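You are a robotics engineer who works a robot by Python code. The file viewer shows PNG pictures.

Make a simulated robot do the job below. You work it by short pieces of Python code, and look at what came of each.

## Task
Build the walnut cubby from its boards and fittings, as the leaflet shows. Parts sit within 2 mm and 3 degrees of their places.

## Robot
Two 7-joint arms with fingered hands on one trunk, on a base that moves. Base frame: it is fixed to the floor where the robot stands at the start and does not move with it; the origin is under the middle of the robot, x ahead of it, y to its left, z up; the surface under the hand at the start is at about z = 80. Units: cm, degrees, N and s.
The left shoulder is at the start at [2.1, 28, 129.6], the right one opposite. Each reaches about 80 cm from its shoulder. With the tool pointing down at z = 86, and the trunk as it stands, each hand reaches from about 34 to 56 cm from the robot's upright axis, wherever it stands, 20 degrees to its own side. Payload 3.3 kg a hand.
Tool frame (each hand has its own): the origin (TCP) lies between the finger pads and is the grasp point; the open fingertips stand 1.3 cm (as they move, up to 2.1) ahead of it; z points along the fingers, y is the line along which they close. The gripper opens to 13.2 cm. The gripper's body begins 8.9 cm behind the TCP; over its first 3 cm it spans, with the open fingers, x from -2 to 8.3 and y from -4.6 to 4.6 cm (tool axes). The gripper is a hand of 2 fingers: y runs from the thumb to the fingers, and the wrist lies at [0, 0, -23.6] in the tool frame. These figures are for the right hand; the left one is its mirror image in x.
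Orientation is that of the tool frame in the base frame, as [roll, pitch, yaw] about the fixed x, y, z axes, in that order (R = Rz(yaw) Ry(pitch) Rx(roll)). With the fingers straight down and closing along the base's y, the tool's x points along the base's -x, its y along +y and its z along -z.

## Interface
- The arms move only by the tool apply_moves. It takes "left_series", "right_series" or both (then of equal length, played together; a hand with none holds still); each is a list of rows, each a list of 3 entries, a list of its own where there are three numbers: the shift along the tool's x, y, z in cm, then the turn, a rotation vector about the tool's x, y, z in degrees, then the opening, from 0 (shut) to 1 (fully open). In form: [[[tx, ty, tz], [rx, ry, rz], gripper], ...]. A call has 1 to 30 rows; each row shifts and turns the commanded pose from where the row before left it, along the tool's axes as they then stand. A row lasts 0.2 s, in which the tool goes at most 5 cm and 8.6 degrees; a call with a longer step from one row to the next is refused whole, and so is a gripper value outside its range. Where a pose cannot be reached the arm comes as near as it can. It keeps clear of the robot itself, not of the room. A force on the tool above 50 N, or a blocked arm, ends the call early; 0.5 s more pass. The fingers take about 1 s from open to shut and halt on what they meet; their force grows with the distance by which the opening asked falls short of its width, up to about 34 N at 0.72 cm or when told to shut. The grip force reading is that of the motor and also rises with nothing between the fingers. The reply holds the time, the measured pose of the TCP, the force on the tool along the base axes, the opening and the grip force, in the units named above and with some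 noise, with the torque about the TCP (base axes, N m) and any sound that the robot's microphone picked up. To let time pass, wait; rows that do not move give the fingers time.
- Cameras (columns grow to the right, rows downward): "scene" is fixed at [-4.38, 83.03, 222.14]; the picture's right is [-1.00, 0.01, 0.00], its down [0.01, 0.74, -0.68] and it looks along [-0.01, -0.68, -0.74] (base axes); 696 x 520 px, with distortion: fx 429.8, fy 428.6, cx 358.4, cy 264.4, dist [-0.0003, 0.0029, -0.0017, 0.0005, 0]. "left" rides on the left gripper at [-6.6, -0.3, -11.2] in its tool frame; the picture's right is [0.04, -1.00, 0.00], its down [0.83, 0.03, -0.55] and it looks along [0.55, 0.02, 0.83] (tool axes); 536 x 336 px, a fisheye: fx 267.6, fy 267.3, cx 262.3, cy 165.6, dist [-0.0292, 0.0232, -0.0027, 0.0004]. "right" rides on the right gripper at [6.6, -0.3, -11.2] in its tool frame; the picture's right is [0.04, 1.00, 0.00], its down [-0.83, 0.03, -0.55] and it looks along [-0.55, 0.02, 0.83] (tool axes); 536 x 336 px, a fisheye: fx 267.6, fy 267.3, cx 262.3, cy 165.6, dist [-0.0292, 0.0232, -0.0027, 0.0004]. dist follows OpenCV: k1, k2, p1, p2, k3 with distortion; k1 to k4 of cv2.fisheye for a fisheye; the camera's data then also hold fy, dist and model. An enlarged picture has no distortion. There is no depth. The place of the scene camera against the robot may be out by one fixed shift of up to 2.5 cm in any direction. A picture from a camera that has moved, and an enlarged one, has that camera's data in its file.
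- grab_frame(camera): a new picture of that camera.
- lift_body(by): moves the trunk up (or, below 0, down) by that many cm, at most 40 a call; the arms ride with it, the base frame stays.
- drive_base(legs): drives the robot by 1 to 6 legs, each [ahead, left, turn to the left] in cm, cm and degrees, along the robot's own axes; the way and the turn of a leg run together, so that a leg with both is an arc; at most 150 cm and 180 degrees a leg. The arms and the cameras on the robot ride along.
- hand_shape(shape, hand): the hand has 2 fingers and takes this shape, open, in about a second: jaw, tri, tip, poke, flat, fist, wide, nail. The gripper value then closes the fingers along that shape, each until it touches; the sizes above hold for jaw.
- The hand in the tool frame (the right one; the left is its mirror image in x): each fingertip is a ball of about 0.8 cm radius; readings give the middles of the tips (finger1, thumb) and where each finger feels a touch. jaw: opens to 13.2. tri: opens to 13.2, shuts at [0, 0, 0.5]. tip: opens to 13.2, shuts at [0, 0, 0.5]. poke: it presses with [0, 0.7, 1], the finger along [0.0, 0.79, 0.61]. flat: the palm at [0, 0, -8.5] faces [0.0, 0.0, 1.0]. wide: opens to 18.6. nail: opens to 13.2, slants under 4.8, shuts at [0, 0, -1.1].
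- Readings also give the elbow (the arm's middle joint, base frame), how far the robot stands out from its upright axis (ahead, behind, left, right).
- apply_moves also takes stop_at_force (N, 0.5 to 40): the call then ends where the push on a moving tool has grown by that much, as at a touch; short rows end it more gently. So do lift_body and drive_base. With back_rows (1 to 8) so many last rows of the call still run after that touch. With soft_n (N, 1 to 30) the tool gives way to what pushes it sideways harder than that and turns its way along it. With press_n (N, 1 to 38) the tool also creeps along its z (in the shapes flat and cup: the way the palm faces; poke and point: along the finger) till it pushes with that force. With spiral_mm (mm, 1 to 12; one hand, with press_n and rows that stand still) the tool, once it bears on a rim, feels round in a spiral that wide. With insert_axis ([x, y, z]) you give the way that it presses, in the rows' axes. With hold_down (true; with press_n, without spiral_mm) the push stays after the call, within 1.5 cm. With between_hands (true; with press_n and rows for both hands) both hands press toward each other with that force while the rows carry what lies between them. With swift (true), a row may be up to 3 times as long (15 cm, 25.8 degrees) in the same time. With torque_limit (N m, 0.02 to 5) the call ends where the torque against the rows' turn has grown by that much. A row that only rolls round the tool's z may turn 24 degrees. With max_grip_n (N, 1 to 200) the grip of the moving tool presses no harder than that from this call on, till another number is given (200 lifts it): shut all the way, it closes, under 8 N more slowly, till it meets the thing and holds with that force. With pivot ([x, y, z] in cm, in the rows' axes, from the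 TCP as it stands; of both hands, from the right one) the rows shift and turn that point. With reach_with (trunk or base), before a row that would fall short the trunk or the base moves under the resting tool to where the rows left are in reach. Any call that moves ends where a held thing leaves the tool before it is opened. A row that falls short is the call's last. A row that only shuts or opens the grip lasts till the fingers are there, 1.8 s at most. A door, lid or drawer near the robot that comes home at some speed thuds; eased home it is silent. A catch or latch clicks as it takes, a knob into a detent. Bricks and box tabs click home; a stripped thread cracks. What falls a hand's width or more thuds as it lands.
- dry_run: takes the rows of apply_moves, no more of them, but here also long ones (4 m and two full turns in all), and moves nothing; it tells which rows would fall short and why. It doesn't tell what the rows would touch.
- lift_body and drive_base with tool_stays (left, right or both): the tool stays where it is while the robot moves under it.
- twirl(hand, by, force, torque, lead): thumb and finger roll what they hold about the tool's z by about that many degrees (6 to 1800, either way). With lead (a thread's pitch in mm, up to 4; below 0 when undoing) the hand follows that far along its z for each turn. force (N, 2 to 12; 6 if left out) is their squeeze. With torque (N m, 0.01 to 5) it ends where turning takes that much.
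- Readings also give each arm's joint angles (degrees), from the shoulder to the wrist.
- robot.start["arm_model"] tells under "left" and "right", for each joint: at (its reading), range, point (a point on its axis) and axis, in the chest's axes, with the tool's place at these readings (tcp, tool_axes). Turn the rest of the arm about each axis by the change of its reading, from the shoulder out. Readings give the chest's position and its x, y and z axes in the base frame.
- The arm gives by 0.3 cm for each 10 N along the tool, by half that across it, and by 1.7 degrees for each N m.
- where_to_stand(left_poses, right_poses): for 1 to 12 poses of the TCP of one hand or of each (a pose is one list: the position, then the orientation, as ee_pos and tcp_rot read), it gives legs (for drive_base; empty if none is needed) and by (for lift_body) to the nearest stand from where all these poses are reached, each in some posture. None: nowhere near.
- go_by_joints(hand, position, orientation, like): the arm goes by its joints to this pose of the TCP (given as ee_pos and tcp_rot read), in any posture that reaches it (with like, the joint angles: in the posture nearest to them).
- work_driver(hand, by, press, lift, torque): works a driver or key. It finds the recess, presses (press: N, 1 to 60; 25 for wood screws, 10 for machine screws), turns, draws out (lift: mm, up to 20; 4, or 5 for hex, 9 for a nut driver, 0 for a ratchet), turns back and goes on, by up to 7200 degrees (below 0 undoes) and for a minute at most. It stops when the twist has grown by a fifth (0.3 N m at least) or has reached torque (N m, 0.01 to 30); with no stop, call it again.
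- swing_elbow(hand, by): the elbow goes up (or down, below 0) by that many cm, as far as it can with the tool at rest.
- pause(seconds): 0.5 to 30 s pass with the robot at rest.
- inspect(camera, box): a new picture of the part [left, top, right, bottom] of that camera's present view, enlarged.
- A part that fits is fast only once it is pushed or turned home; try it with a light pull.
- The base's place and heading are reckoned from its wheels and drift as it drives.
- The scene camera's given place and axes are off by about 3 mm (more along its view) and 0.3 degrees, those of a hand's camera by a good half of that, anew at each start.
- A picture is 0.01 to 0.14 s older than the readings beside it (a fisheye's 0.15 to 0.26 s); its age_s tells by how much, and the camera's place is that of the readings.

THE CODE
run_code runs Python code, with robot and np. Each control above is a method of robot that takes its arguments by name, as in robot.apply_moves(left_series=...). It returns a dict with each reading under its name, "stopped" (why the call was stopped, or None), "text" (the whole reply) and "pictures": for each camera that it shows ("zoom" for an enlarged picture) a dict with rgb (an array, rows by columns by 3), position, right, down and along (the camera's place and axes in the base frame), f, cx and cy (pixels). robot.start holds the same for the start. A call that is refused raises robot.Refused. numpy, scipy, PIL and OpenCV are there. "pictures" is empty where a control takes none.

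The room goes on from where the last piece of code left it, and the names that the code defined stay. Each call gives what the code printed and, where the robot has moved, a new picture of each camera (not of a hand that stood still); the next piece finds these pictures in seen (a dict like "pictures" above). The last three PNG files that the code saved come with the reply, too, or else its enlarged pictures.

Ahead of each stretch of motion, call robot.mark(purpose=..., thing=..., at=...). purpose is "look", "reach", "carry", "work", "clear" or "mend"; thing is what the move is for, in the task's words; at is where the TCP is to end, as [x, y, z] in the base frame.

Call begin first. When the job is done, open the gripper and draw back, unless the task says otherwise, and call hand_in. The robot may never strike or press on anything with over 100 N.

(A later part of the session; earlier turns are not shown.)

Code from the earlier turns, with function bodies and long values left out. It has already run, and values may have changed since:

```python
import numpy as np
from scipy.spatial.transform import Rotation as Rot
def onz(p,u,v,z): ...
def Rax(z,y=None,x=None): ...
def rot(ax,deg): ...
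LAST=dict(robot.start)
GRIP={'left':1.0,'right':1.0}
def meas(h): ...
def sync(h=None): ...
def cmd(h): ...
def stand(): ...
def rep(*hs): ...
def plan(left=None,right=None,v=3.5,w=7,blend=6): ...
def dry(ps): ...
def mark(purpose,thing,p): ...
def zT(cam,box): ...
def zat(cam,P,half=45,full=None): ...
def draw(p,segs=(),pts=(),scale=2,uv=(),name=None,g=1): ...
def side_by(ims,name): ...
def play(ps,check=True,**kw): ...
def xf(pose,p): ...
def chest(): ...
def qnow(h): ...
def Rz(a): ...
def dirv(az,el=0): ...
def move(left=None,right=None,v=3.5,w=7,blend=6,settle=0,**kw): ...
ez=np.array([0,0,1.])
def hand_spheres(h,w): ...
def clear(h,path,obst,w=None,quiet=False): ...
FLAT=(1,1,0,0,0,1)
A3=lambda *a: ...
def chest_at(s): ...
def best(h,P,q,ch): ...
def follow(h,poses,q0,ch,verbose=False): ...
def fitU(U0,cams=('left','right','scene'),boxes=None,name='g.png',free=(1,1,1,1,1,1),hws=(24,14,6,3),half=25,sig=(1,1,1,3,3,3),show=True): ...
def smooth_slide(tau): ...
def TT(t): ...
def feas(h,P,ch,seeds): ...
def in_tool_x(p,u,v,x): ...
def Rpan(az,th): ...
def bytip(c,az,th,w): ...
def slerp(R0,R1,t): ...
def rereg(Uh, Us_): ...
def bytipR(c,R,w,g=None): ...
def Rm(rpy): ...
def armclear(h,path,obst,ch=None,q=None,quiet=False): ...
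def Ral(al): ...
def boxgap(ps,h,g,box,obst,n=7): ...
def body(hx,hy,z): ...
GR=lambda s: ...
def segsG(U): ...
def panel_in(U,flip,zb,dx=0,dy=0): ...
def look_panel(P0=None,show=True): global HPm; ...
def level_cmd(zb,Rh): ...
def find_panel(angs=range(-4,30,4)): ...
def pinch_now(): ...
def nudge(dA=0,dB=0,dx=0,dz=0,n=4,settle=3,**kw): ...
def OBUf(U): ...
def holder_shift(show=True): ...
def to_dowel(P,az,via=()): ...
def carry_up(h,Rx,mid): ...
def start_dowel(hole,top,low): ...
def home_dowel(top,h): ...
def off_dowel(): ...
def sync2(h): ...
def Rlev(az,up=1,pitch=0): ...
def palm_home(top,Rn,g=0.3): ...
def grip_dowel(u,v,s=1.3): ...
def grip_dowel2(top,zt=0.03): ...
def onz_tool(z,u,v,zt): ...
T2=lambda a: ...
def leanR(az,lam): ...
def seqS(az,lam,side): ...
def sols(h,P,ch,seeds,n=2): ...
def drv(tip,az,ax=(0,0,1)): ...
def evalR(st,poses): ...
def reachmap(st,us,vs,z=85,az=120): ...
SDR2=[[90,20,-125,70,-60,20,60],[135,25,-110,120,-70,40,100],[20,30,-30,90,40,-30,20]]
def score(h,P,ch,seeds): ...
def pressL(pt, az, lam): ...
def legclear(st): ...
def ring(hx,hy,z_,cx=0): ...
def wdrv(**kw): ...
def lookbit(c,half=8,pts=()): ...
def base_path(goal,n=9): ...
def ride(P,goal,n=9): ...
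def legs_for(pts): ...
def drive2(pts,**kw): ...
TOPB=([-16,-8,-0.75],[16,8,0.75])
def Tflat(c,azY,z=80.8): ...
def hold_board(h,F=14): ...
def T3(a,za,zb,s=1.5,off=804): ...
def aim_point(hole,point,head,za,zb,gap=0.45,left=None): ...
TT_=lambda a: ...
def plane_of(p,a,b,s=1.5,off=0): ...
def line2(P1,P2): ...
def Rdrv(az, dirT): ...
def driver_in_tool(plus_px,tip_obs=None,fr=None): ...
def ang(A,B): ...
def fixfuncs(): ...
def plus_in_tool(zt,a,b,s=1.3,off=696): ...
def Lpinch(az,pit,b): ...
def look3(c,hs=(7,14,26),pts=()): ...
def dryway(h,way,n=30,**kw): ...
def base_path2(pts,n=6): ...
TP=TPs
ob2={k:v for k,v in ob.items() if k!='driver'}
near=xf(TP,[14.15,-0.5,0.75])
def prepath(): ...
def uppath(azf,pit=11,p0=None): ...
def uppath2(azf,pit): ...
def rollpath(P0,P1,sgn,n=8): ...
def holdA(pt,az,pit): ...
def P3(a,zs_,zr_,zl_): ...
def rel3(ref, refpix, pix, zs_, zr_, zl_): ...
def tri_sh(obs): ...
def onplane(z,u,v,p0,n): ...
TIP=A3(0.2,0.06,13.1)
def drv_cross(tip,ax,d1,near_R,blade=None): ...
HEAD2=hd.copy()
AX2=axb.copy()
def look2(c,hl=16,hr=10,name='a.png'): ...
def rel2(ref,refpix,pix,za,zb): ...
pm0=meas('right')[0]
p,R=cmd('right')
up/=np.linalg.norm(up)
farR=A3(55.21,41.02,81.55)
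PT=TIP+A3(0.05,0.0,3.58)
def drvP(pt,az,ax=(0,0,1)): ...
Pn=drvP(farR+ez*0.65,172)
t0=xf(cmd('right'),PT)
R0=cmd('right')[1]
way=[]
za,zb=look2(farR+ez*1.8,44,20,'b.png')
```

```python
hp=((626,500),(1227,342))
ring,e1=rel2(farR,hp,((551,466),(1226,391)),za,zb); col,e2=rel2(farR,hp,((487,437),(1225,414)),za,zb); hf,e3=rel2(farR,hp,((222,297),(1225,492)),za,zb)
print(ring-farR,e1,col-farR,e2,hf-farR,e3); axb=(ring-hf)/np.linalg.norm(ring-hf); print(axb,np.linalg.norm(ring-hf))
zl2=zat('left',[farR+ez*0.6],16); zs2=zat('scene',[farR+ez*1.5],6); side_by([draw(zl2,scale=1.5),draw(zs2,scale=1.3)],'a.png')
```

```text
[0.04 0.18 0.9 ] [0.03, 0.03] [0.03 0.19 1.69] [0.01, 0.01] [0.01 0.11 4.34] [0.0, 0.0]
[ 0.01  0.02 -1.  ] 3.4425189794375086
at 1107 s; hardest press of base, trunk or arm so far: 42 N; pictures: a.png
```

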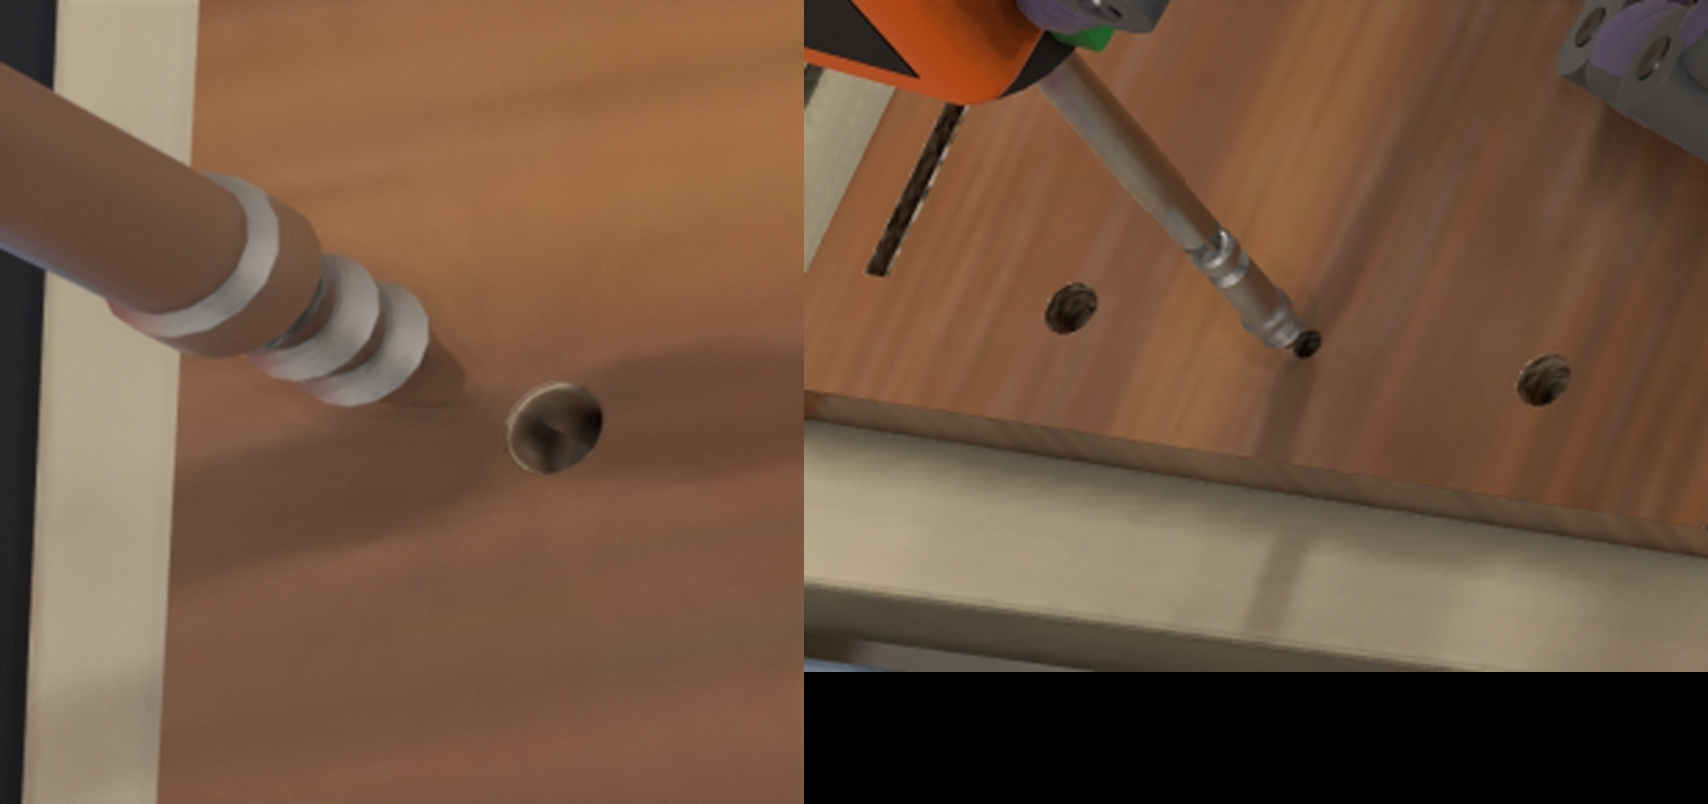

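```python
p,R=cmd('right'); p1=p+A3(-0.04,-0.19,-0.03); pl,Rl=cmd('left')
mark('work','cam bolt',p1-ez*1.6)
r=play({'right':[(p1,R,0)]*2,'left':[(pl-ez*0.14,Rl,GRIP['left'])]*2},check=False); rep()
za,zb=look2(farR+ez*0.9,24,12,'b.png')
```

```text
>> hardest press of base, trunk or arm so far: 42 N
L p [51.33 31.05 82.33] z [0.732, -0.127, -0.669] y [0.169, 0.986, -0.002] | lag [0.01 0.02 0.45] [-0.1  0.   0.3] | F [ 0.3 -0.5  1.3] M [-0.01  0.03  0.01] open 5.95 grip 0.0 q [  78  -16 -126   73  -13  -30 -154]
R p [55.18 40.78 98.7 ] z [0.008, 0.017, -1.0] y [-0.991, 0.135, -0.005] | lag [ 0.02 -0.04 -0.15] [ 0.1 -0.1  0.2] | F [ 0.9  0.3 -4.2] M [ 0.   -0.01  0.01] open 3.68 grip 34.1 q [ 112   -4 -127   54  -69   38   21]
t 1107.4 stand [  9.98  15.78  44.12 122.72] stopped None
at 1107 s; hardest press of base, trunk or arm so far: 42 N; pictures: scene, b.png
```

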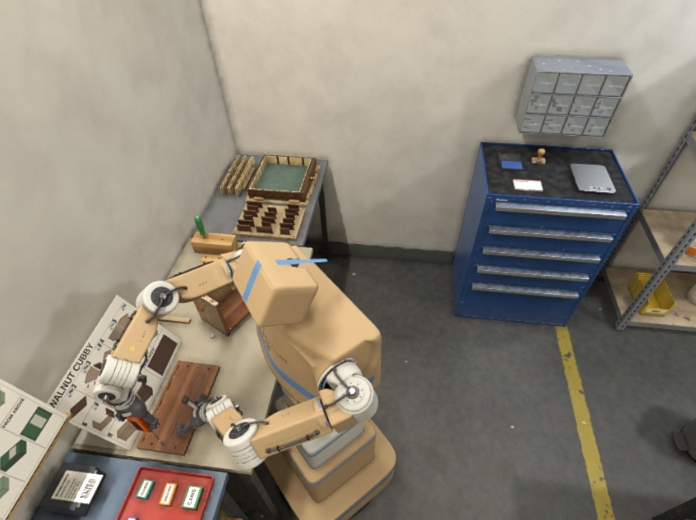

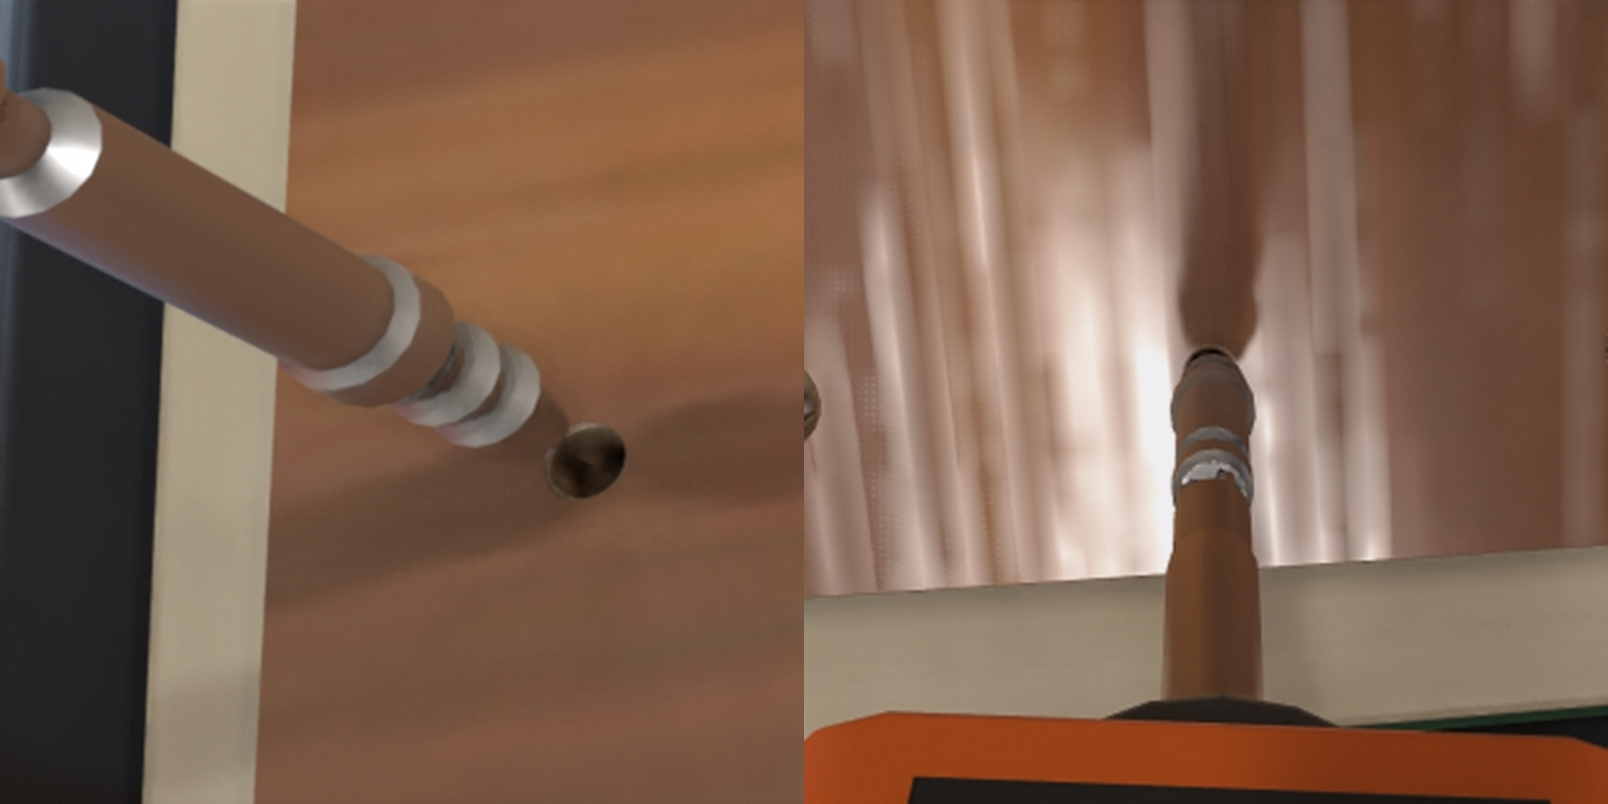

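```python
sync('left'); pl,Rl=cmd('left'); mark('work','top',pl-ez*0.35)
r=play({'left':[(pl-ez*0.2,Rl,GRIP['left']),(pl-ez*0.36,Rl,GRIP['left']),(pl-ez*0.36,Rl,GRIP['left'])]},check=False); rep()
za,zb=look2(farR+ez*0.9,24,12,'b.png')
```

```text
>> hardest press of base, trunk or arm so far: 42 N
L p [51.39 31.04 82.28] z [0.736, -0.13, -0.664] y [0.17, 0.985, -0.003] | lag [ 0.05 -0.01  0.31] [-0.1 -0.4 -0.1] | F [ 0.9 -1.3  8.3] M [-0.06  0.   -0.05] open 5.95 grip 0.2 q [  78  -16 -126   73  -13  -30 -155]
R p [55.14 40.78 98.7 ] z [0.009, 0.015, -1.0] y [-0.991, 0.137, -0.007] | lag [-0.02 -0.05 -0.15] [-0.  -0.2  0.1] | F [ 0.1 -1.4 -3.4] M [-0.02 -0.03  0.03] open 3.68 grip 34.0 q [ 112   -4 -127   54  -69   38   21]
t 1108.0 stand [  9.98  15.78  44.12 122.67] stopped None
at 1108 s; hardest press of base, trunk or arm so far: 42 N; pictures: scene, b.png
```

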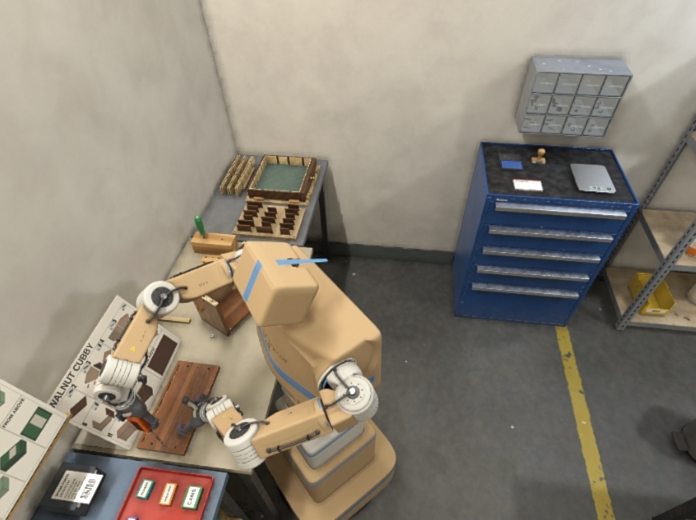

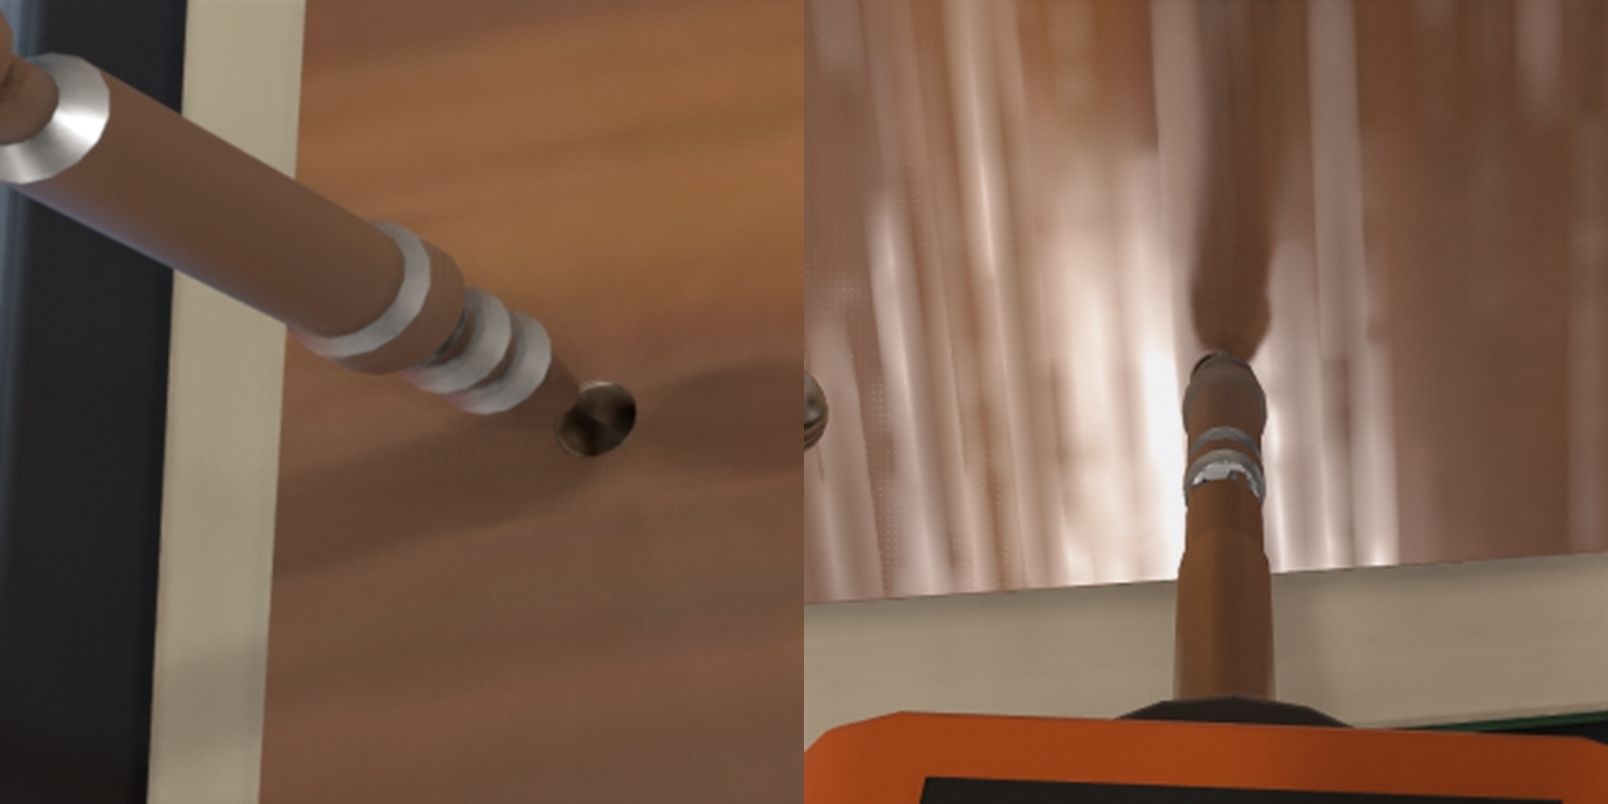

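```python
pl,Rl=cmd('left'); r=play({'left':[(pl-ez*0.15,Rl,GRIP['left'])]},check=False)
mark('work','cam bolt',cmd('right')[0]-ez*1.6)
r=wdrv(by=7200,press=18,lift=12); rep('left')
za,zb=look2(farR+ez*1.6,44,20,'b.png')
```

```text
>> hardest press of base, trunk or arm so far: 42 N
>> heard: click
>> hardest press of base, trunk or arm so far: 42 N
>> turned: 0.0
>> stopped: the twist has grown
R p [55.12 40.6  94.22] z [0.023, 0.036, -0.999] y [-0.996, 0.091, -0.019] | lag [0. 0. 0.] [0. 0. 0.] | F [ 0.9 -0.9 -5.3] M [-0.04  0.02  0.39] open 3.69 grip 33.9 q [ 107   -1 -124   60  -66   29   22]
t 1152.8 stand [  9.98  15.78  44.12 122.7 ] stopped the twist has grown
L p [51.32 31.08 82.36] z [0.736, -0.132, -0.664] y [0.171, 0.985, -0.006] | lag [-0.01  0.03  0.54] [-0.3 -0.4 -0.1] | F [-0.9 -0.3 14.4] M [-0.03  0.02 -0.02] open 5.96 grip 0.0 q [  78  -16 -127   73  -12  -30 -155]
t 1152.8 stand [  9.98  15.78  44.12 122.7 ] stopped the twist has grown
at 1153 s; hardest press of base, trunk or arm so far: 42 N; pictures: scene, right, b.png
```

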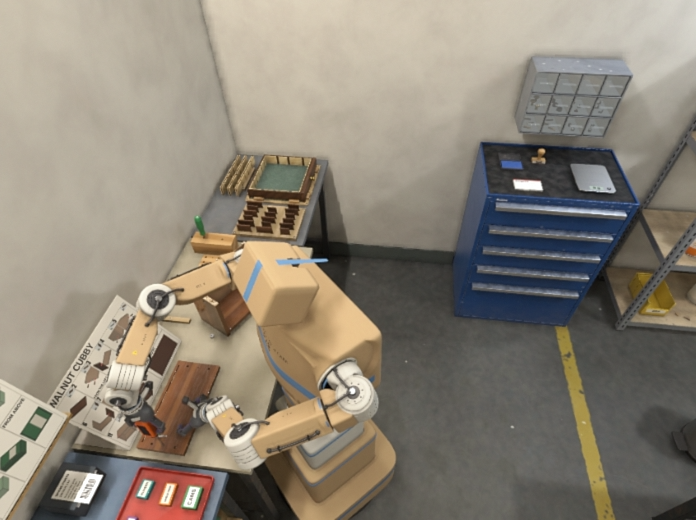

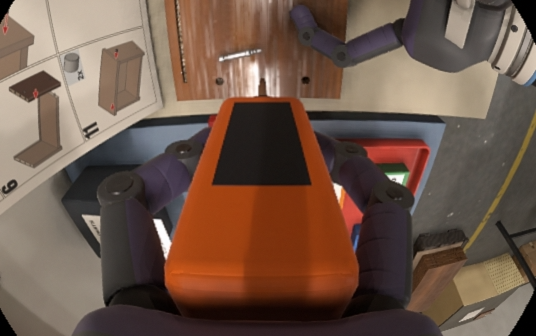

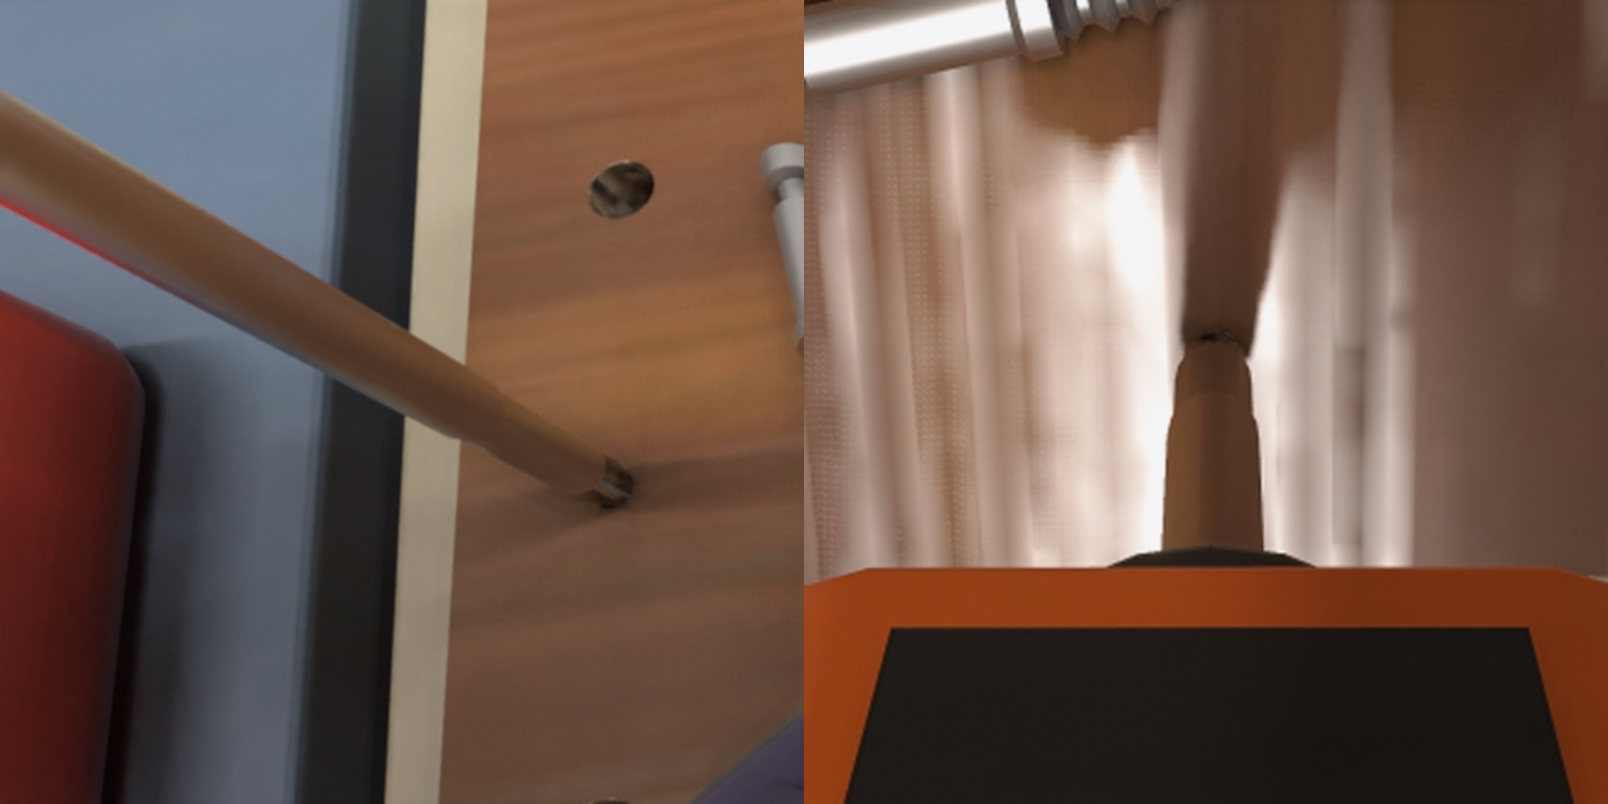

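```python
p,R=cmd('right'); mark('mend','driver',p+ez*4)
Rr=rot(ez,1.0)@R
r=move(right=[(p-R[:,2]*0.6,Rr,0),(p-R[:,2]*4,Rr,0)],v=0.9,blend=0.3); rep()
c=A3(57.3,37.8,81.9)
zs_,zr_,zl_=look3(c,hs=(12,40,50))
zb=zT('right',[240,44,288,92]); draw(zb,scale=1.5,name='b.png')
```

```text
>> hardest press of base, trunk or arm so far: 42 N
L p [51.33 31.15 82.33] z [0.737, -0.133, -0.663] y [0.173, 0.985, -0.006] | lag [-0.    0.1   0.51] [-0.3 -0.5 -0.2] | F [-1.3 -0.1 14.2] M [-0.05  0.   -0.14] open 5.96 grip 0.0 q [  78  -16 -127   73  -12  -30 -155]
R p [54.98 40.33 98.24] z [0.021, 0.044, -0.999] y [-0.997, 0.079, -0.017] | lag [-0.05 -0.12  0.02] [ 0.4  0.1 -0.3] | F [-0.5 -0.4 -3.1] M [ 0.02  0.   -0.04] open 3.65 grip 34.0 q [ 112    0 -122   62  -69   32   21]
t 1154.7 stand [  9.98  15.78  44.12 122.7 ] stopped None
at 1155 s; hardest press of base, trunk or arm so far: 42 N; pictures: scene, right, a.png, b.png
```

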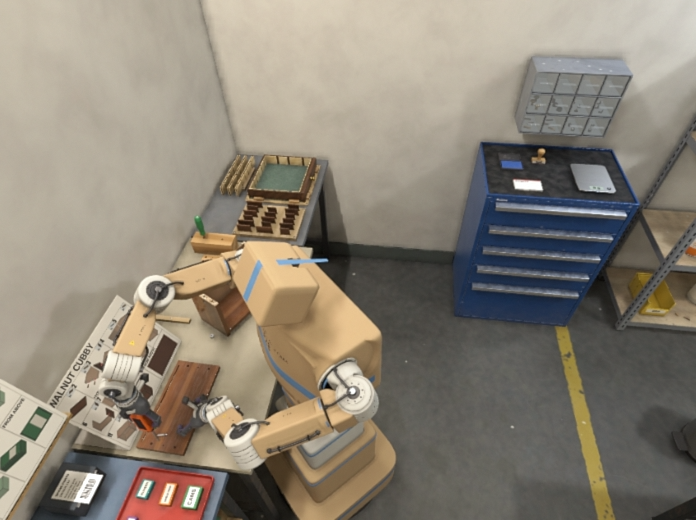

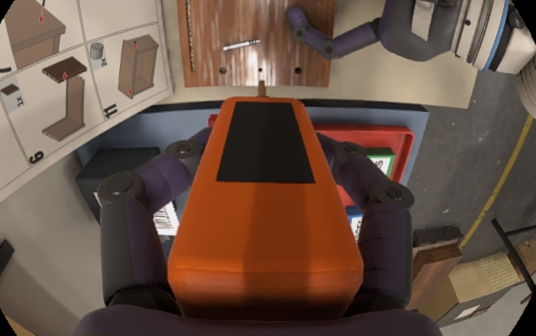

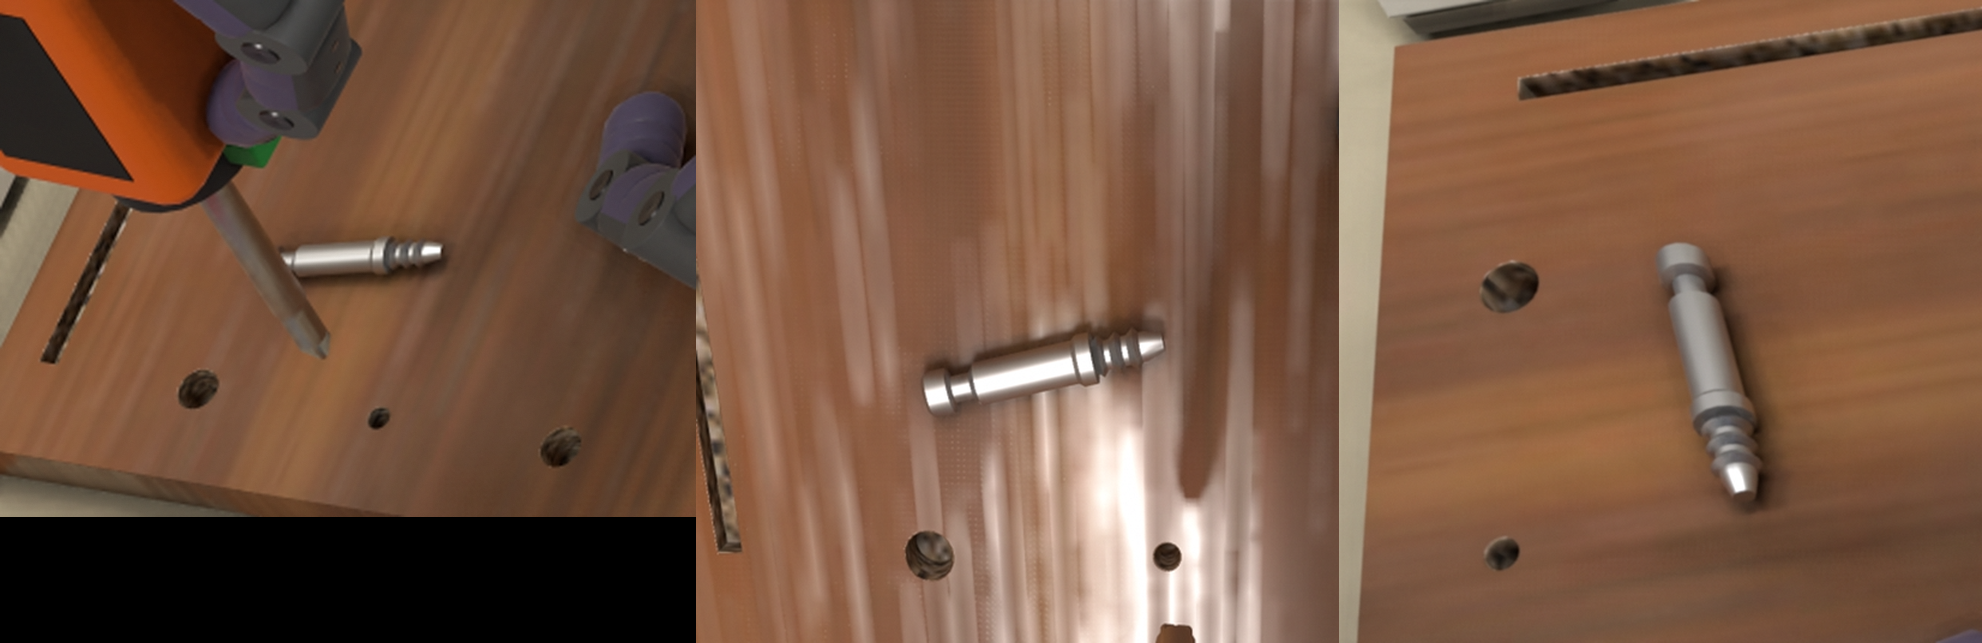

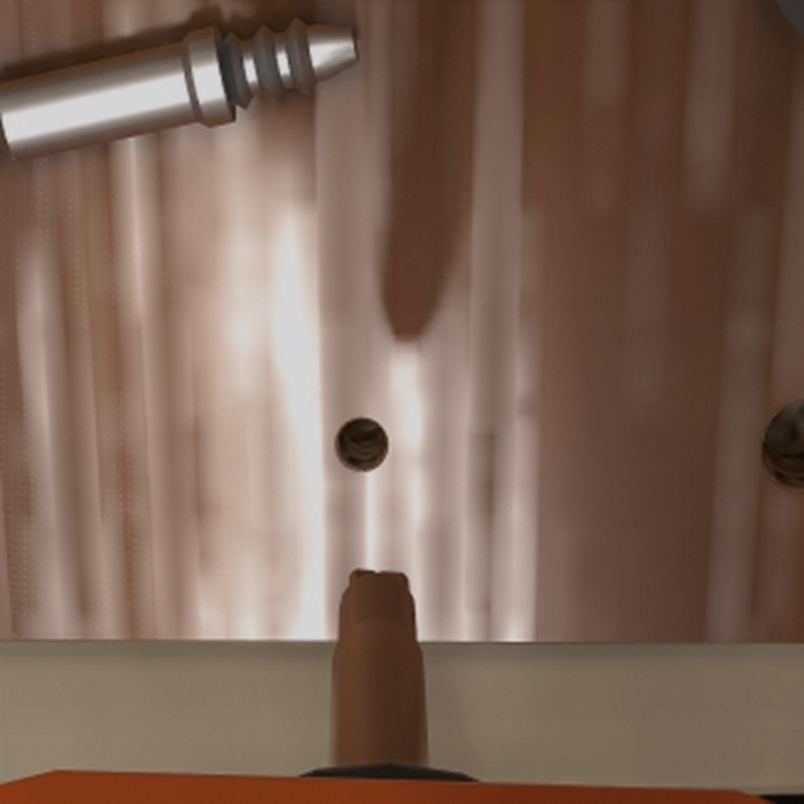

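```python
pnt=onz(zs_,443,251,81.93); print('point S',pnt,'far S',onz(zs_,379,418,81.55))
fR=onz(zr_,(1167-696)/1.2,556/1.2,81.55); a=onz(zr_,(1164-696)/1.2,343/1.2,81.93); b=onz(zr_,(924-696)/1.2,393/1.2,81.93); print('R',fR,a,b,np.linalg.norm(a-b),np.degrees(np.arctan2(*(b-a)[1::-1])))
BAZ=np.degrees(np.arctan2(*(b-a)[1::-1])); BPT=a-fR+A3(55.36,40.58,81.55); print(BPT)
print('tip',onz_tool(zb,379/1.5,582/1.5,13.1))
def Lpick(pt,az,pit): # tool pointing az with pitch, camera on the upper side
    z=Rz(az)@A3(np.cos(np.radians(pit)),0,-np.sin(np.radians(pit))); return (np.array(pt,float),Rax(z,y=dirv(az+90)))
seedsL=[qnow('left'),[64,18,-130,92,-32,-106,-99],[60,10,-90,80,-60,-50,-120]]
for du in (-14,-17):
  for cz in (122.7,117):
    st=(9.98,15.78,44.1,cz); ch=chest_at(st); c=BPT+dirv(BAZ)*1.9+A3(du,0,0.6)
    print(du,cz)
    for nm,P in [('pick90',Lpick(c,BAZ,90)),('pick90+4',Lpick(c+ez*4,BAZ,90)),('ins h3',Lpick(A3(51.35+du+0.7,40.7,83),BAZ,11)),('ins h4',Lpick(A3(59.35+du+0.7,40.5,83),BAZ,11)),('hold',holdA((51.8+du,30.8),-10,42)),('hold2',holdA((54+du,30.),-20,60))]:
        print('   L',nm,sols('left',P,ch,seedsL,2))
    for nm,P in [('far',drvP(A3(55.3+du,40.6,82.2),150)),('h3 lean-u',drv(A3(50.6+du,40.7,84.7),130,(-0.3,0,0.95))),('h4 lean-u',drv(A3(58.6+du,40.7,84.7),130,(-0.3,0,0.95))),('h4 lean+v',drv(A3(59.3+du,41.5,84.7),130,(0,0.4,0.92)))]:
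        print('   R',nm,sols('right',P,ch,SDR2,1))
```

```text
point S [55.49 37.21 81.93] far S [55.55 40.55 81.55]
R [55.44 40.91 81.55] [55.32 37.62 81.93] [59.11 38.18 81.93] 3.8268735967394836 8.435715078603998
[55.25 37.29 81.93]
tip [-0.19  0.04 13.1 ]
-14 122.7
   L pick90 []
   L pick90+4 []
   L ins h3 []
   L ins h4 []
   L hold [([78, -1, -131, 108, -3, -54, -163], 9, 2), ([78, -1, -131, 108, -3, -54, -162], 10, 2)]
   L hold2 [([78, -7, -109, 92, -46, -28, -155], 16, 8)]
   R far [([117, -7, -116, 79, -65, 30, 71], 16, 10)]
   R h3 lean-u []
   R h4 lean-u [([114, -19, -114, 77, -78, 17, 98], 4, 8)]
   R h4 lean+v []
-14 117
   L pick90 []
   L pick90+4 []
   L ins h3 []
   L ins h4 []
   L hold [([72, 7, -107, 116, -30, -58, -161], 11, 2), ([70, 8, -106, 116, -30, -58, -163], 9, 2)]
   L hold2 [([76, -5, -92, 97, -64, -31, -153], 18, 8)]
   R far [([126, -8, -117, 77, -65, 40, 70], 15, 8)]
   R h3 lean-u []
   R h4 lean-u [([124, -19, -114, 77, -77, 26, 96], 4, 6)]
   R h4 lean+v []
-17 122.7
   L pick90 []
   L pick90+4 []
   L ins h3 []
   L ins h4 []
   L hold [([76, 2, -133, 114, 5, -59, -171], 1, 0)]
   L hold2 [([76, -3, -107, 100, -48, -34, -153], 19, 6)]
   R far [([115, -9, -110, 80, -70, 26, 74], 14, 10)]
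   R h3 lean-u []
   R h4 lean-u []
   R h4 lean+v []
-17 117
   L pick90 []
   L pick90+4 []
   L ins h3 [([74, -13, -144, 107, -73, -111, -66], 3, 1), ([72, -11, -142, 107, -78, -112, -64], 3, 2)]
   L ins h4 []
   L hold [([65, 12, -104, 123, -29, -63, -168], 4, -1), ([61, 14, -100, 123, -31, -64, -172], 0, -1)]
   L hold2 [([80, -3, -97, 106, -62, -32, -145], 20, 6), ([79, -3, -96, 106, -63, -32, -145], 20, 6)]
   R far [([126, -10, -114, 80, -65, 39, 75], 13, 7)]
   R h3 lean-u []
   R h4 lean-u [([123, -22, -108, 76, -83, 24, 98], 1, 6)]
   R h4 lean+v []
at 1155 s; hardest press of base, trunk or arm so far: 42 N; pictures: none, as the robot has not moved
```

```python
TIP=A3(-0.1,0.04,13.1)
sync('left'); pl,Rl=cmd('left'); p,R=cmd('right')
mark('mend','cam bolt',pl+ez*5)
r=move(left=[(pl+A3(0.8,0.8,5),Rl,0.3)],right=[(p+A3(1.0,-1.0,4.0),R,0)],v=2.5); rep()
pts=[(9.8,9.5,32),(10.3,7.0,8.4)]
s0=stand(); pr,Rr=meas('right'); path=[]
SL=hand_spheres('left',4); pl,Rl=meas('left'); XL=SL[:,:3]@Rl.T+pl; SR=hand_spheres('right',3.7)
for st in base_path2(pts):
    dR=Rz(st[2]-s0[2]); P=(A3(st[0],st[1],0)+dR@(pr-A3(s0[0],s0[1],0)),dR@Rr); path.append((*P,0.27))
    print(np.round(st,1),legclear(np.array(st)),xf(P,TIP).round(1),(np.linalg.norm((SR[:,:3]@P[1].T+P[0])[:,None]-XL[None],axis=2)-SR[:,3][:,None]-SL[:,3][None]).min().round(1))
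clear('right',path,ob2)
```

```text
>> hardest press of base, trunk or arm so far: 42 N
L p [52.23 31.93 86.78] z [0.732, -0.128, -0.669] y [0.171, 0.985, -0.002] | lag [ 0.1  -0.02 -0.55] [0.3 0.5 0.1] | F [0.3 0.6 0. ] M [-0.05  0.   -0.02] open 3.87 grip 0.1 q [  84  -14 -121   78  -19  -29 -151]
R p [ 55.9   39.24 102.34] z [0.021, 0.044, -0.999] y [-0.997, 0.079, -0.017] | lag [-0.13 -0.21  0.12] [ 0.4  0.1 -0.3] | F [-0.2 -0.2 -2.5] M [-0.04 -0.01 -0.05] open 3.65 grip 34.3 q [ 117    2 -122   62  -72   35   18]
t 1156.8 stand [  9.98  15.78  44.12 122.65] stopped None
[10.1 14.5 41.7] 2.7 [57.2 36.7 89.3] 4.9
[10.1 13.3 39.3] 3.2 [58.1 33.4 89.3] 4.6
[10.  12.  36.8] 3.6 [58.9 30.1 89.3] 5.4
[ 9.9 10.8 34.4] 3.8 [59.5 26.8 89.3] 7.2
[ 9.8  9.5 32. ] 4.0 [60.  23.4 89.3] 9.5
[10.   9.  27.3] 2.8 [61.2 18.7 89.3] 13.5
[10.1  8.5 22.6] 2.0 [61.9 14.  89.3] 17.4
[10.2  8.  17.8] 1.7 [62.3  9.2 89.3] 21.4
[10.3  7.5 13.1] 1.9 [62.3  4.4 89.3] 25.3
[10.3  7.   8.4] 2.7 [61.9 -0.4 89.3] 29.2
right {}
at 1157 s; hardest press of base, trunk or arm so far: 42 N; pictures: scene, right, left
```

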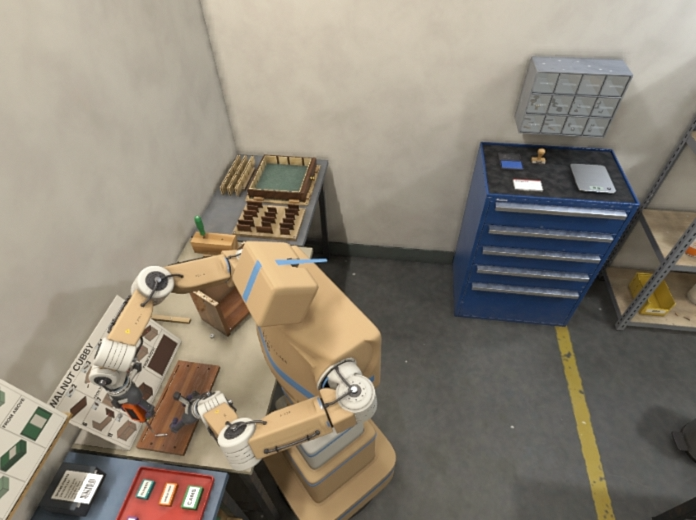

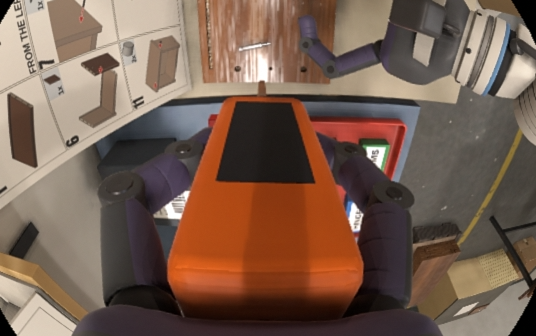

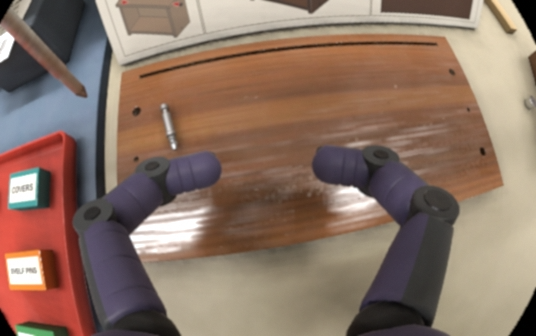

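```python
q=qnow('left'); P=meas('left')
for st in base_path2(pts)[1::2]:
    q,e,m_,g=best('left',P,q,chest_at((*st,122.7))); print(np.round(st,1),np.round(q).astype(int),round(e,1),round(m_),round(g,1))
S9=(10.3,7.0,8.4,122.7); ch=chest_at(S9); c=BPT+dirv(BAZ)*2.1
way=[(P[0]*(1-t_)+(c+ez*3)*t_,slerp(P[1],Lpick(c,BAZ,90)[1],t_)) for t_ in(0.33,0.66,1)]+[Lpick(c+ez*0.6,BAZ,90)]
w_,q=follow('left',way,q,ch,True)
for az,pit,pt in((-30,5,(53,16,86)),(-15,5,(53,16,86.)),(-30,15,(53,16,85.)),(-15,20,(53,16,85.))):
    P1=Lpick(pt,az,pit); P0=Lpick(c+ez*3,BAZ,90)
    w_,q2=follow('left',[(P0[0]*(1-t_)+P1[0]*t_,slerp(P0[1],P1[1],t_)) for t_ in np.linspace(0,1,7)],q,ch); print(az,pit,w_,np.round(q2).astype(int))
    ax=Rz(az)@A3(np.sin(np.radians(pit)),0,np.cos(np.radians(pit)))
    print('   R',sols('right',drv(np.array(pt)+ax*2,140,ax),ch,SDR2,1))
print('R near',sols('right',drvP(near+ez*0.5,140),ch,SDR2,1))
for az,pit in((-10,42),(5,40),(-25,50),(-25,30)): print('hold',az,pit,sols('left',holdA((51.5,22),az,pit),ch,[q2,q],1))
```

```text
[10.1 13.3 39.3] [  85   -7 -122   81  -18  -29 -151] 0.0 16 12.2
[ 9.9 10.8 34.4] [  87    2 -123   87  -16  -32 -151] 0.0 21 13.7
[10.   9.  27.3] [  87   13 -123   96  -15  -38 -152] 0.0 20 14.4
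[10.2  8.  17.8] [  89   24 -128  108  -11  -46 -150] 0.0 19 13.5
[10.3  7.   8.4] [  86   40 -128  118   -6  -54 -157] 0.0 15 11.7
    [53.9 33.8 86.2] [  87   36 -109  106  -48  -35 -131] e0.0 m36 gap17.4
    [55.6 35.7 85.6] [  93   25 -114   85  -56   -8 -126] e0.0 m27 gap20.8
    [57.3 37.6 84.9] [  90    3 -125   37  -66   27 -140] e0.0 m17 gap15.4
    [57.3 37.6 82.5] [  87    1 -128   32  -63   29 -141] e0.0 m18 gap14.7
-30 5 [14.   0.   9.8] [  61    8 -147   77   83  -36 -172]
   R []
-15 5 [7.4 0.  5.3] [  69  -20 -147   81  -75 -101  -49]
   R []
-30 15 [14.  0. 10.] [  71    9 -147   91   71  -43 -172]
   R []
-15 20 [7.4 0.  4.7] [  88  -20 -147  101  -31  -82  -83]
   R []
R near [([115, -20, -131, 54, -59, 46, 38], 3, 8)]
hold -10 42 [([75, 22, -121, 110, -14, -65, -149], 23, 8)]
hold 5 40 [([59, 17, -101, 105, -33, -82, -139], 33, 6)]
hold -25 50 [([85, 24, -125, 108, -19, -43, -151], 21, 12)]
hold -25 30 []
at 1157 s; hardest press of base, trunk or arm so far: 42 N; pictures: none, as the robot has not moved
```

```python
mark('mend','cam bolt',meas('left')[0])
r=drive2(pts,tool_stays='left'); rep()
Us_,_=fitU(TP,('scene',),boxes=(TOPB,),free=FLAT,hws=(14,6,3),name='g0.png',show=False)
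print(Us_[0],np.degrees(np.arctan2(Us_[1][1,1],Us_[1][0,1])))
c=BPT+dirv(BAZ)*1.9
zs_=zat('scene',[c],12); zl_=zat('left',[c],50); side_by([draw(zs_,scale=1.0),draw(zl_,scale=1.2)],'a.png')
```

```text
>> hardest press of base, trunk or arm so far: 42 N
L p [52.3  31.66 86.82] z [0.734, -0.135, -0.665] y [0.174, 0.985, -0.007] | lag [0. 0. 0.] [0. 0. 0.] | F [ 0.4  0.6 -0.9] M [-0.03 -0.01 -0.05] open 3.94 grip 0.0 q [  91   38 -137  121    1  -55 -156]
R p [ 61.5   -1.14 102.42] z [0.044, 0.022, -0.999] y [-0.758, 0.652, -0.019] | lag [0. 0. 0.] [0. 0. 0.] | F [ 0.8  0.8 -2.7] M [ 0.01 -0.02  0.01] open 3.65 grip 33.9 q [ 117    2 -122   62  -72   36   18]
t 1162.6 stand [ 10.48   6.7    8.12 122.79] stopped None
fit: d [ 0.1  -0.04  0.    0.    0.   -0.39] inliers 90/90
[55.58 26.34 80.8 ] -1.797407371284248
at 1163 s; hardest press of base, trunk or arm so far: 42 N; pictures: scene, right, a.png
```

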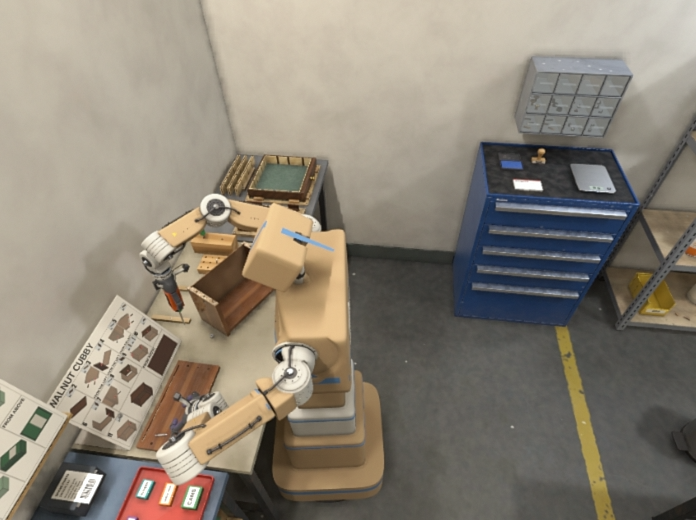

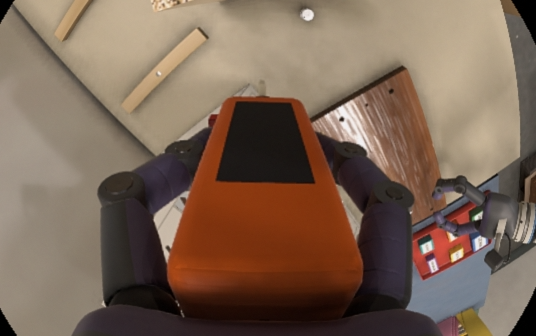

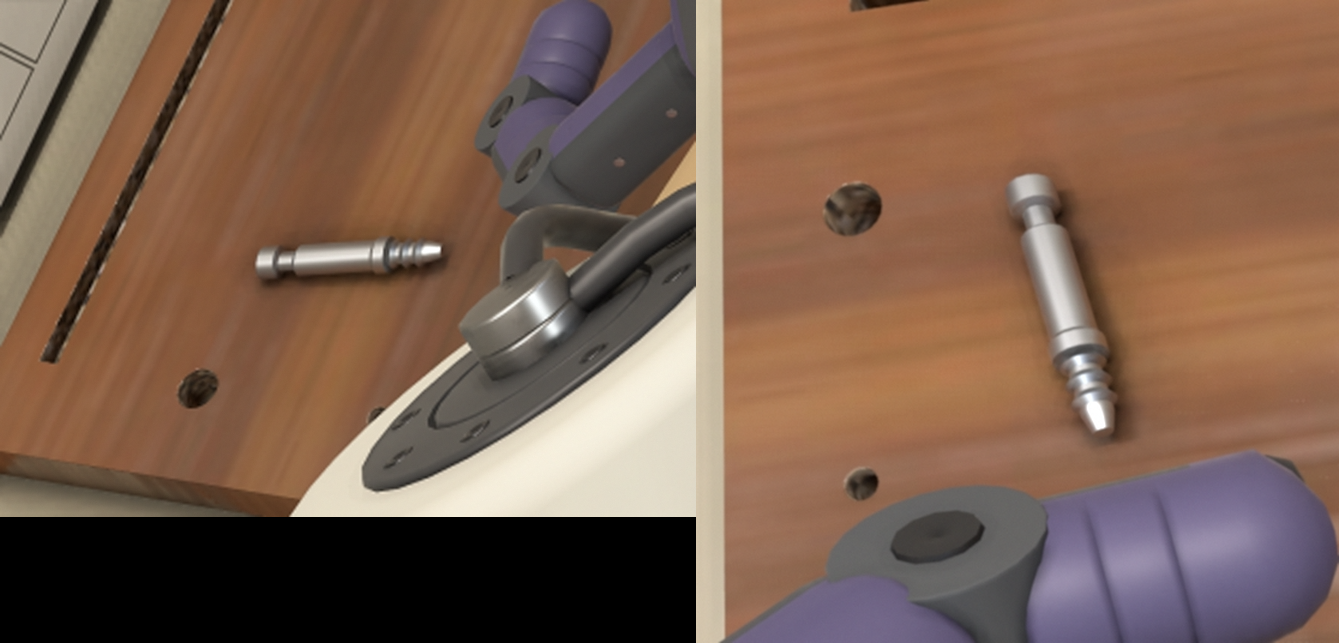

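```python
TP=Us_
a=onz(zs_,444,250,81.93); b=onz(zs_,256,264,81.93); aL=onz(zl_,(1102-696)/1.2,431/1.2,81.93); bL=onz(zl_,(1032-696)/1.2,184/1.2,81.93); print(a,b,aL,bL)
BAZ=np.degrees(np.arctan2(*(b-a)[1::-1])); print(BAZ,np.degrees(np.arctan2(*(bL-aL)[1::-1])))
c=(a+aL)/2+dirv(BAZ)*2.15; c[2]=83.2
Pk=Lpick(c,BAZ,90); P0=cmd('left')
way=[((P0[0]+c)/2+ez*1.0,slerp(P0[1],Pk[1],0.55),0.2),(c+ez*0.8,Pk[1],0.125),(c,Pk[1],0.125)]
ps=plan(left=way,v=2.5,w=6,blend=2); dry(ps); clear('left',ps['left'],ob2)
mark('mend','cam bolt',c)
ps['left']+=[ps['left'][-1]]
r=play(ps); rep('left'); print(LAST['left_fingertips'])
zl_=zat('left',[c-ez*1.2],50); zs_=zat('scene',[c-ez*1.2],8); side_by([draw(zs_,scale=1.0),draw(zl_,scale=1.5)],'a.png')
```

```text
[55.47 37.2  81.93] [59.28 37.94 81.93] [55.82 37.12 81.93] [59.55 37.64 81.93]
11.041498203115475 7.96242674834823
dry(11): every row is in reach
left fingertips at the last pose, as now bent (base frame): [[62.1, 32.6, 84.2], [62.5, 26.9, 84.2]]
left {'table': (1.8, 10, [-0.0, 1.6, 0.5]), 'top': (0.3, 10, [-0.0, 1.6, 0.5])}
>> hardest press of base, trunk or arm so far: 42 N
L p [57.59 37.43 83.25] z [0.001, 0.002, -1.0] y [-0.191, 0.982, 0.002] | lag [-0.16 -0.14  0.05] [ 0.1 -0.1 -0. ] | F [0.3 0.5 0.4] M [ 0.01 -0.04 -0.01] open 1.67 grip 0.0 q [  90    7 -126   44  -62   24 -133]
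t 1166.2 stand [ 10.48   6.71   8.22 122.77] stopped None
[[-0.06, 1.67, -1.1], [0.0, -1.68, -1.21]]
at 1166 s; hardest press of base, trunk or arm so far: 42 N; pictures: scene, left, a.png
```

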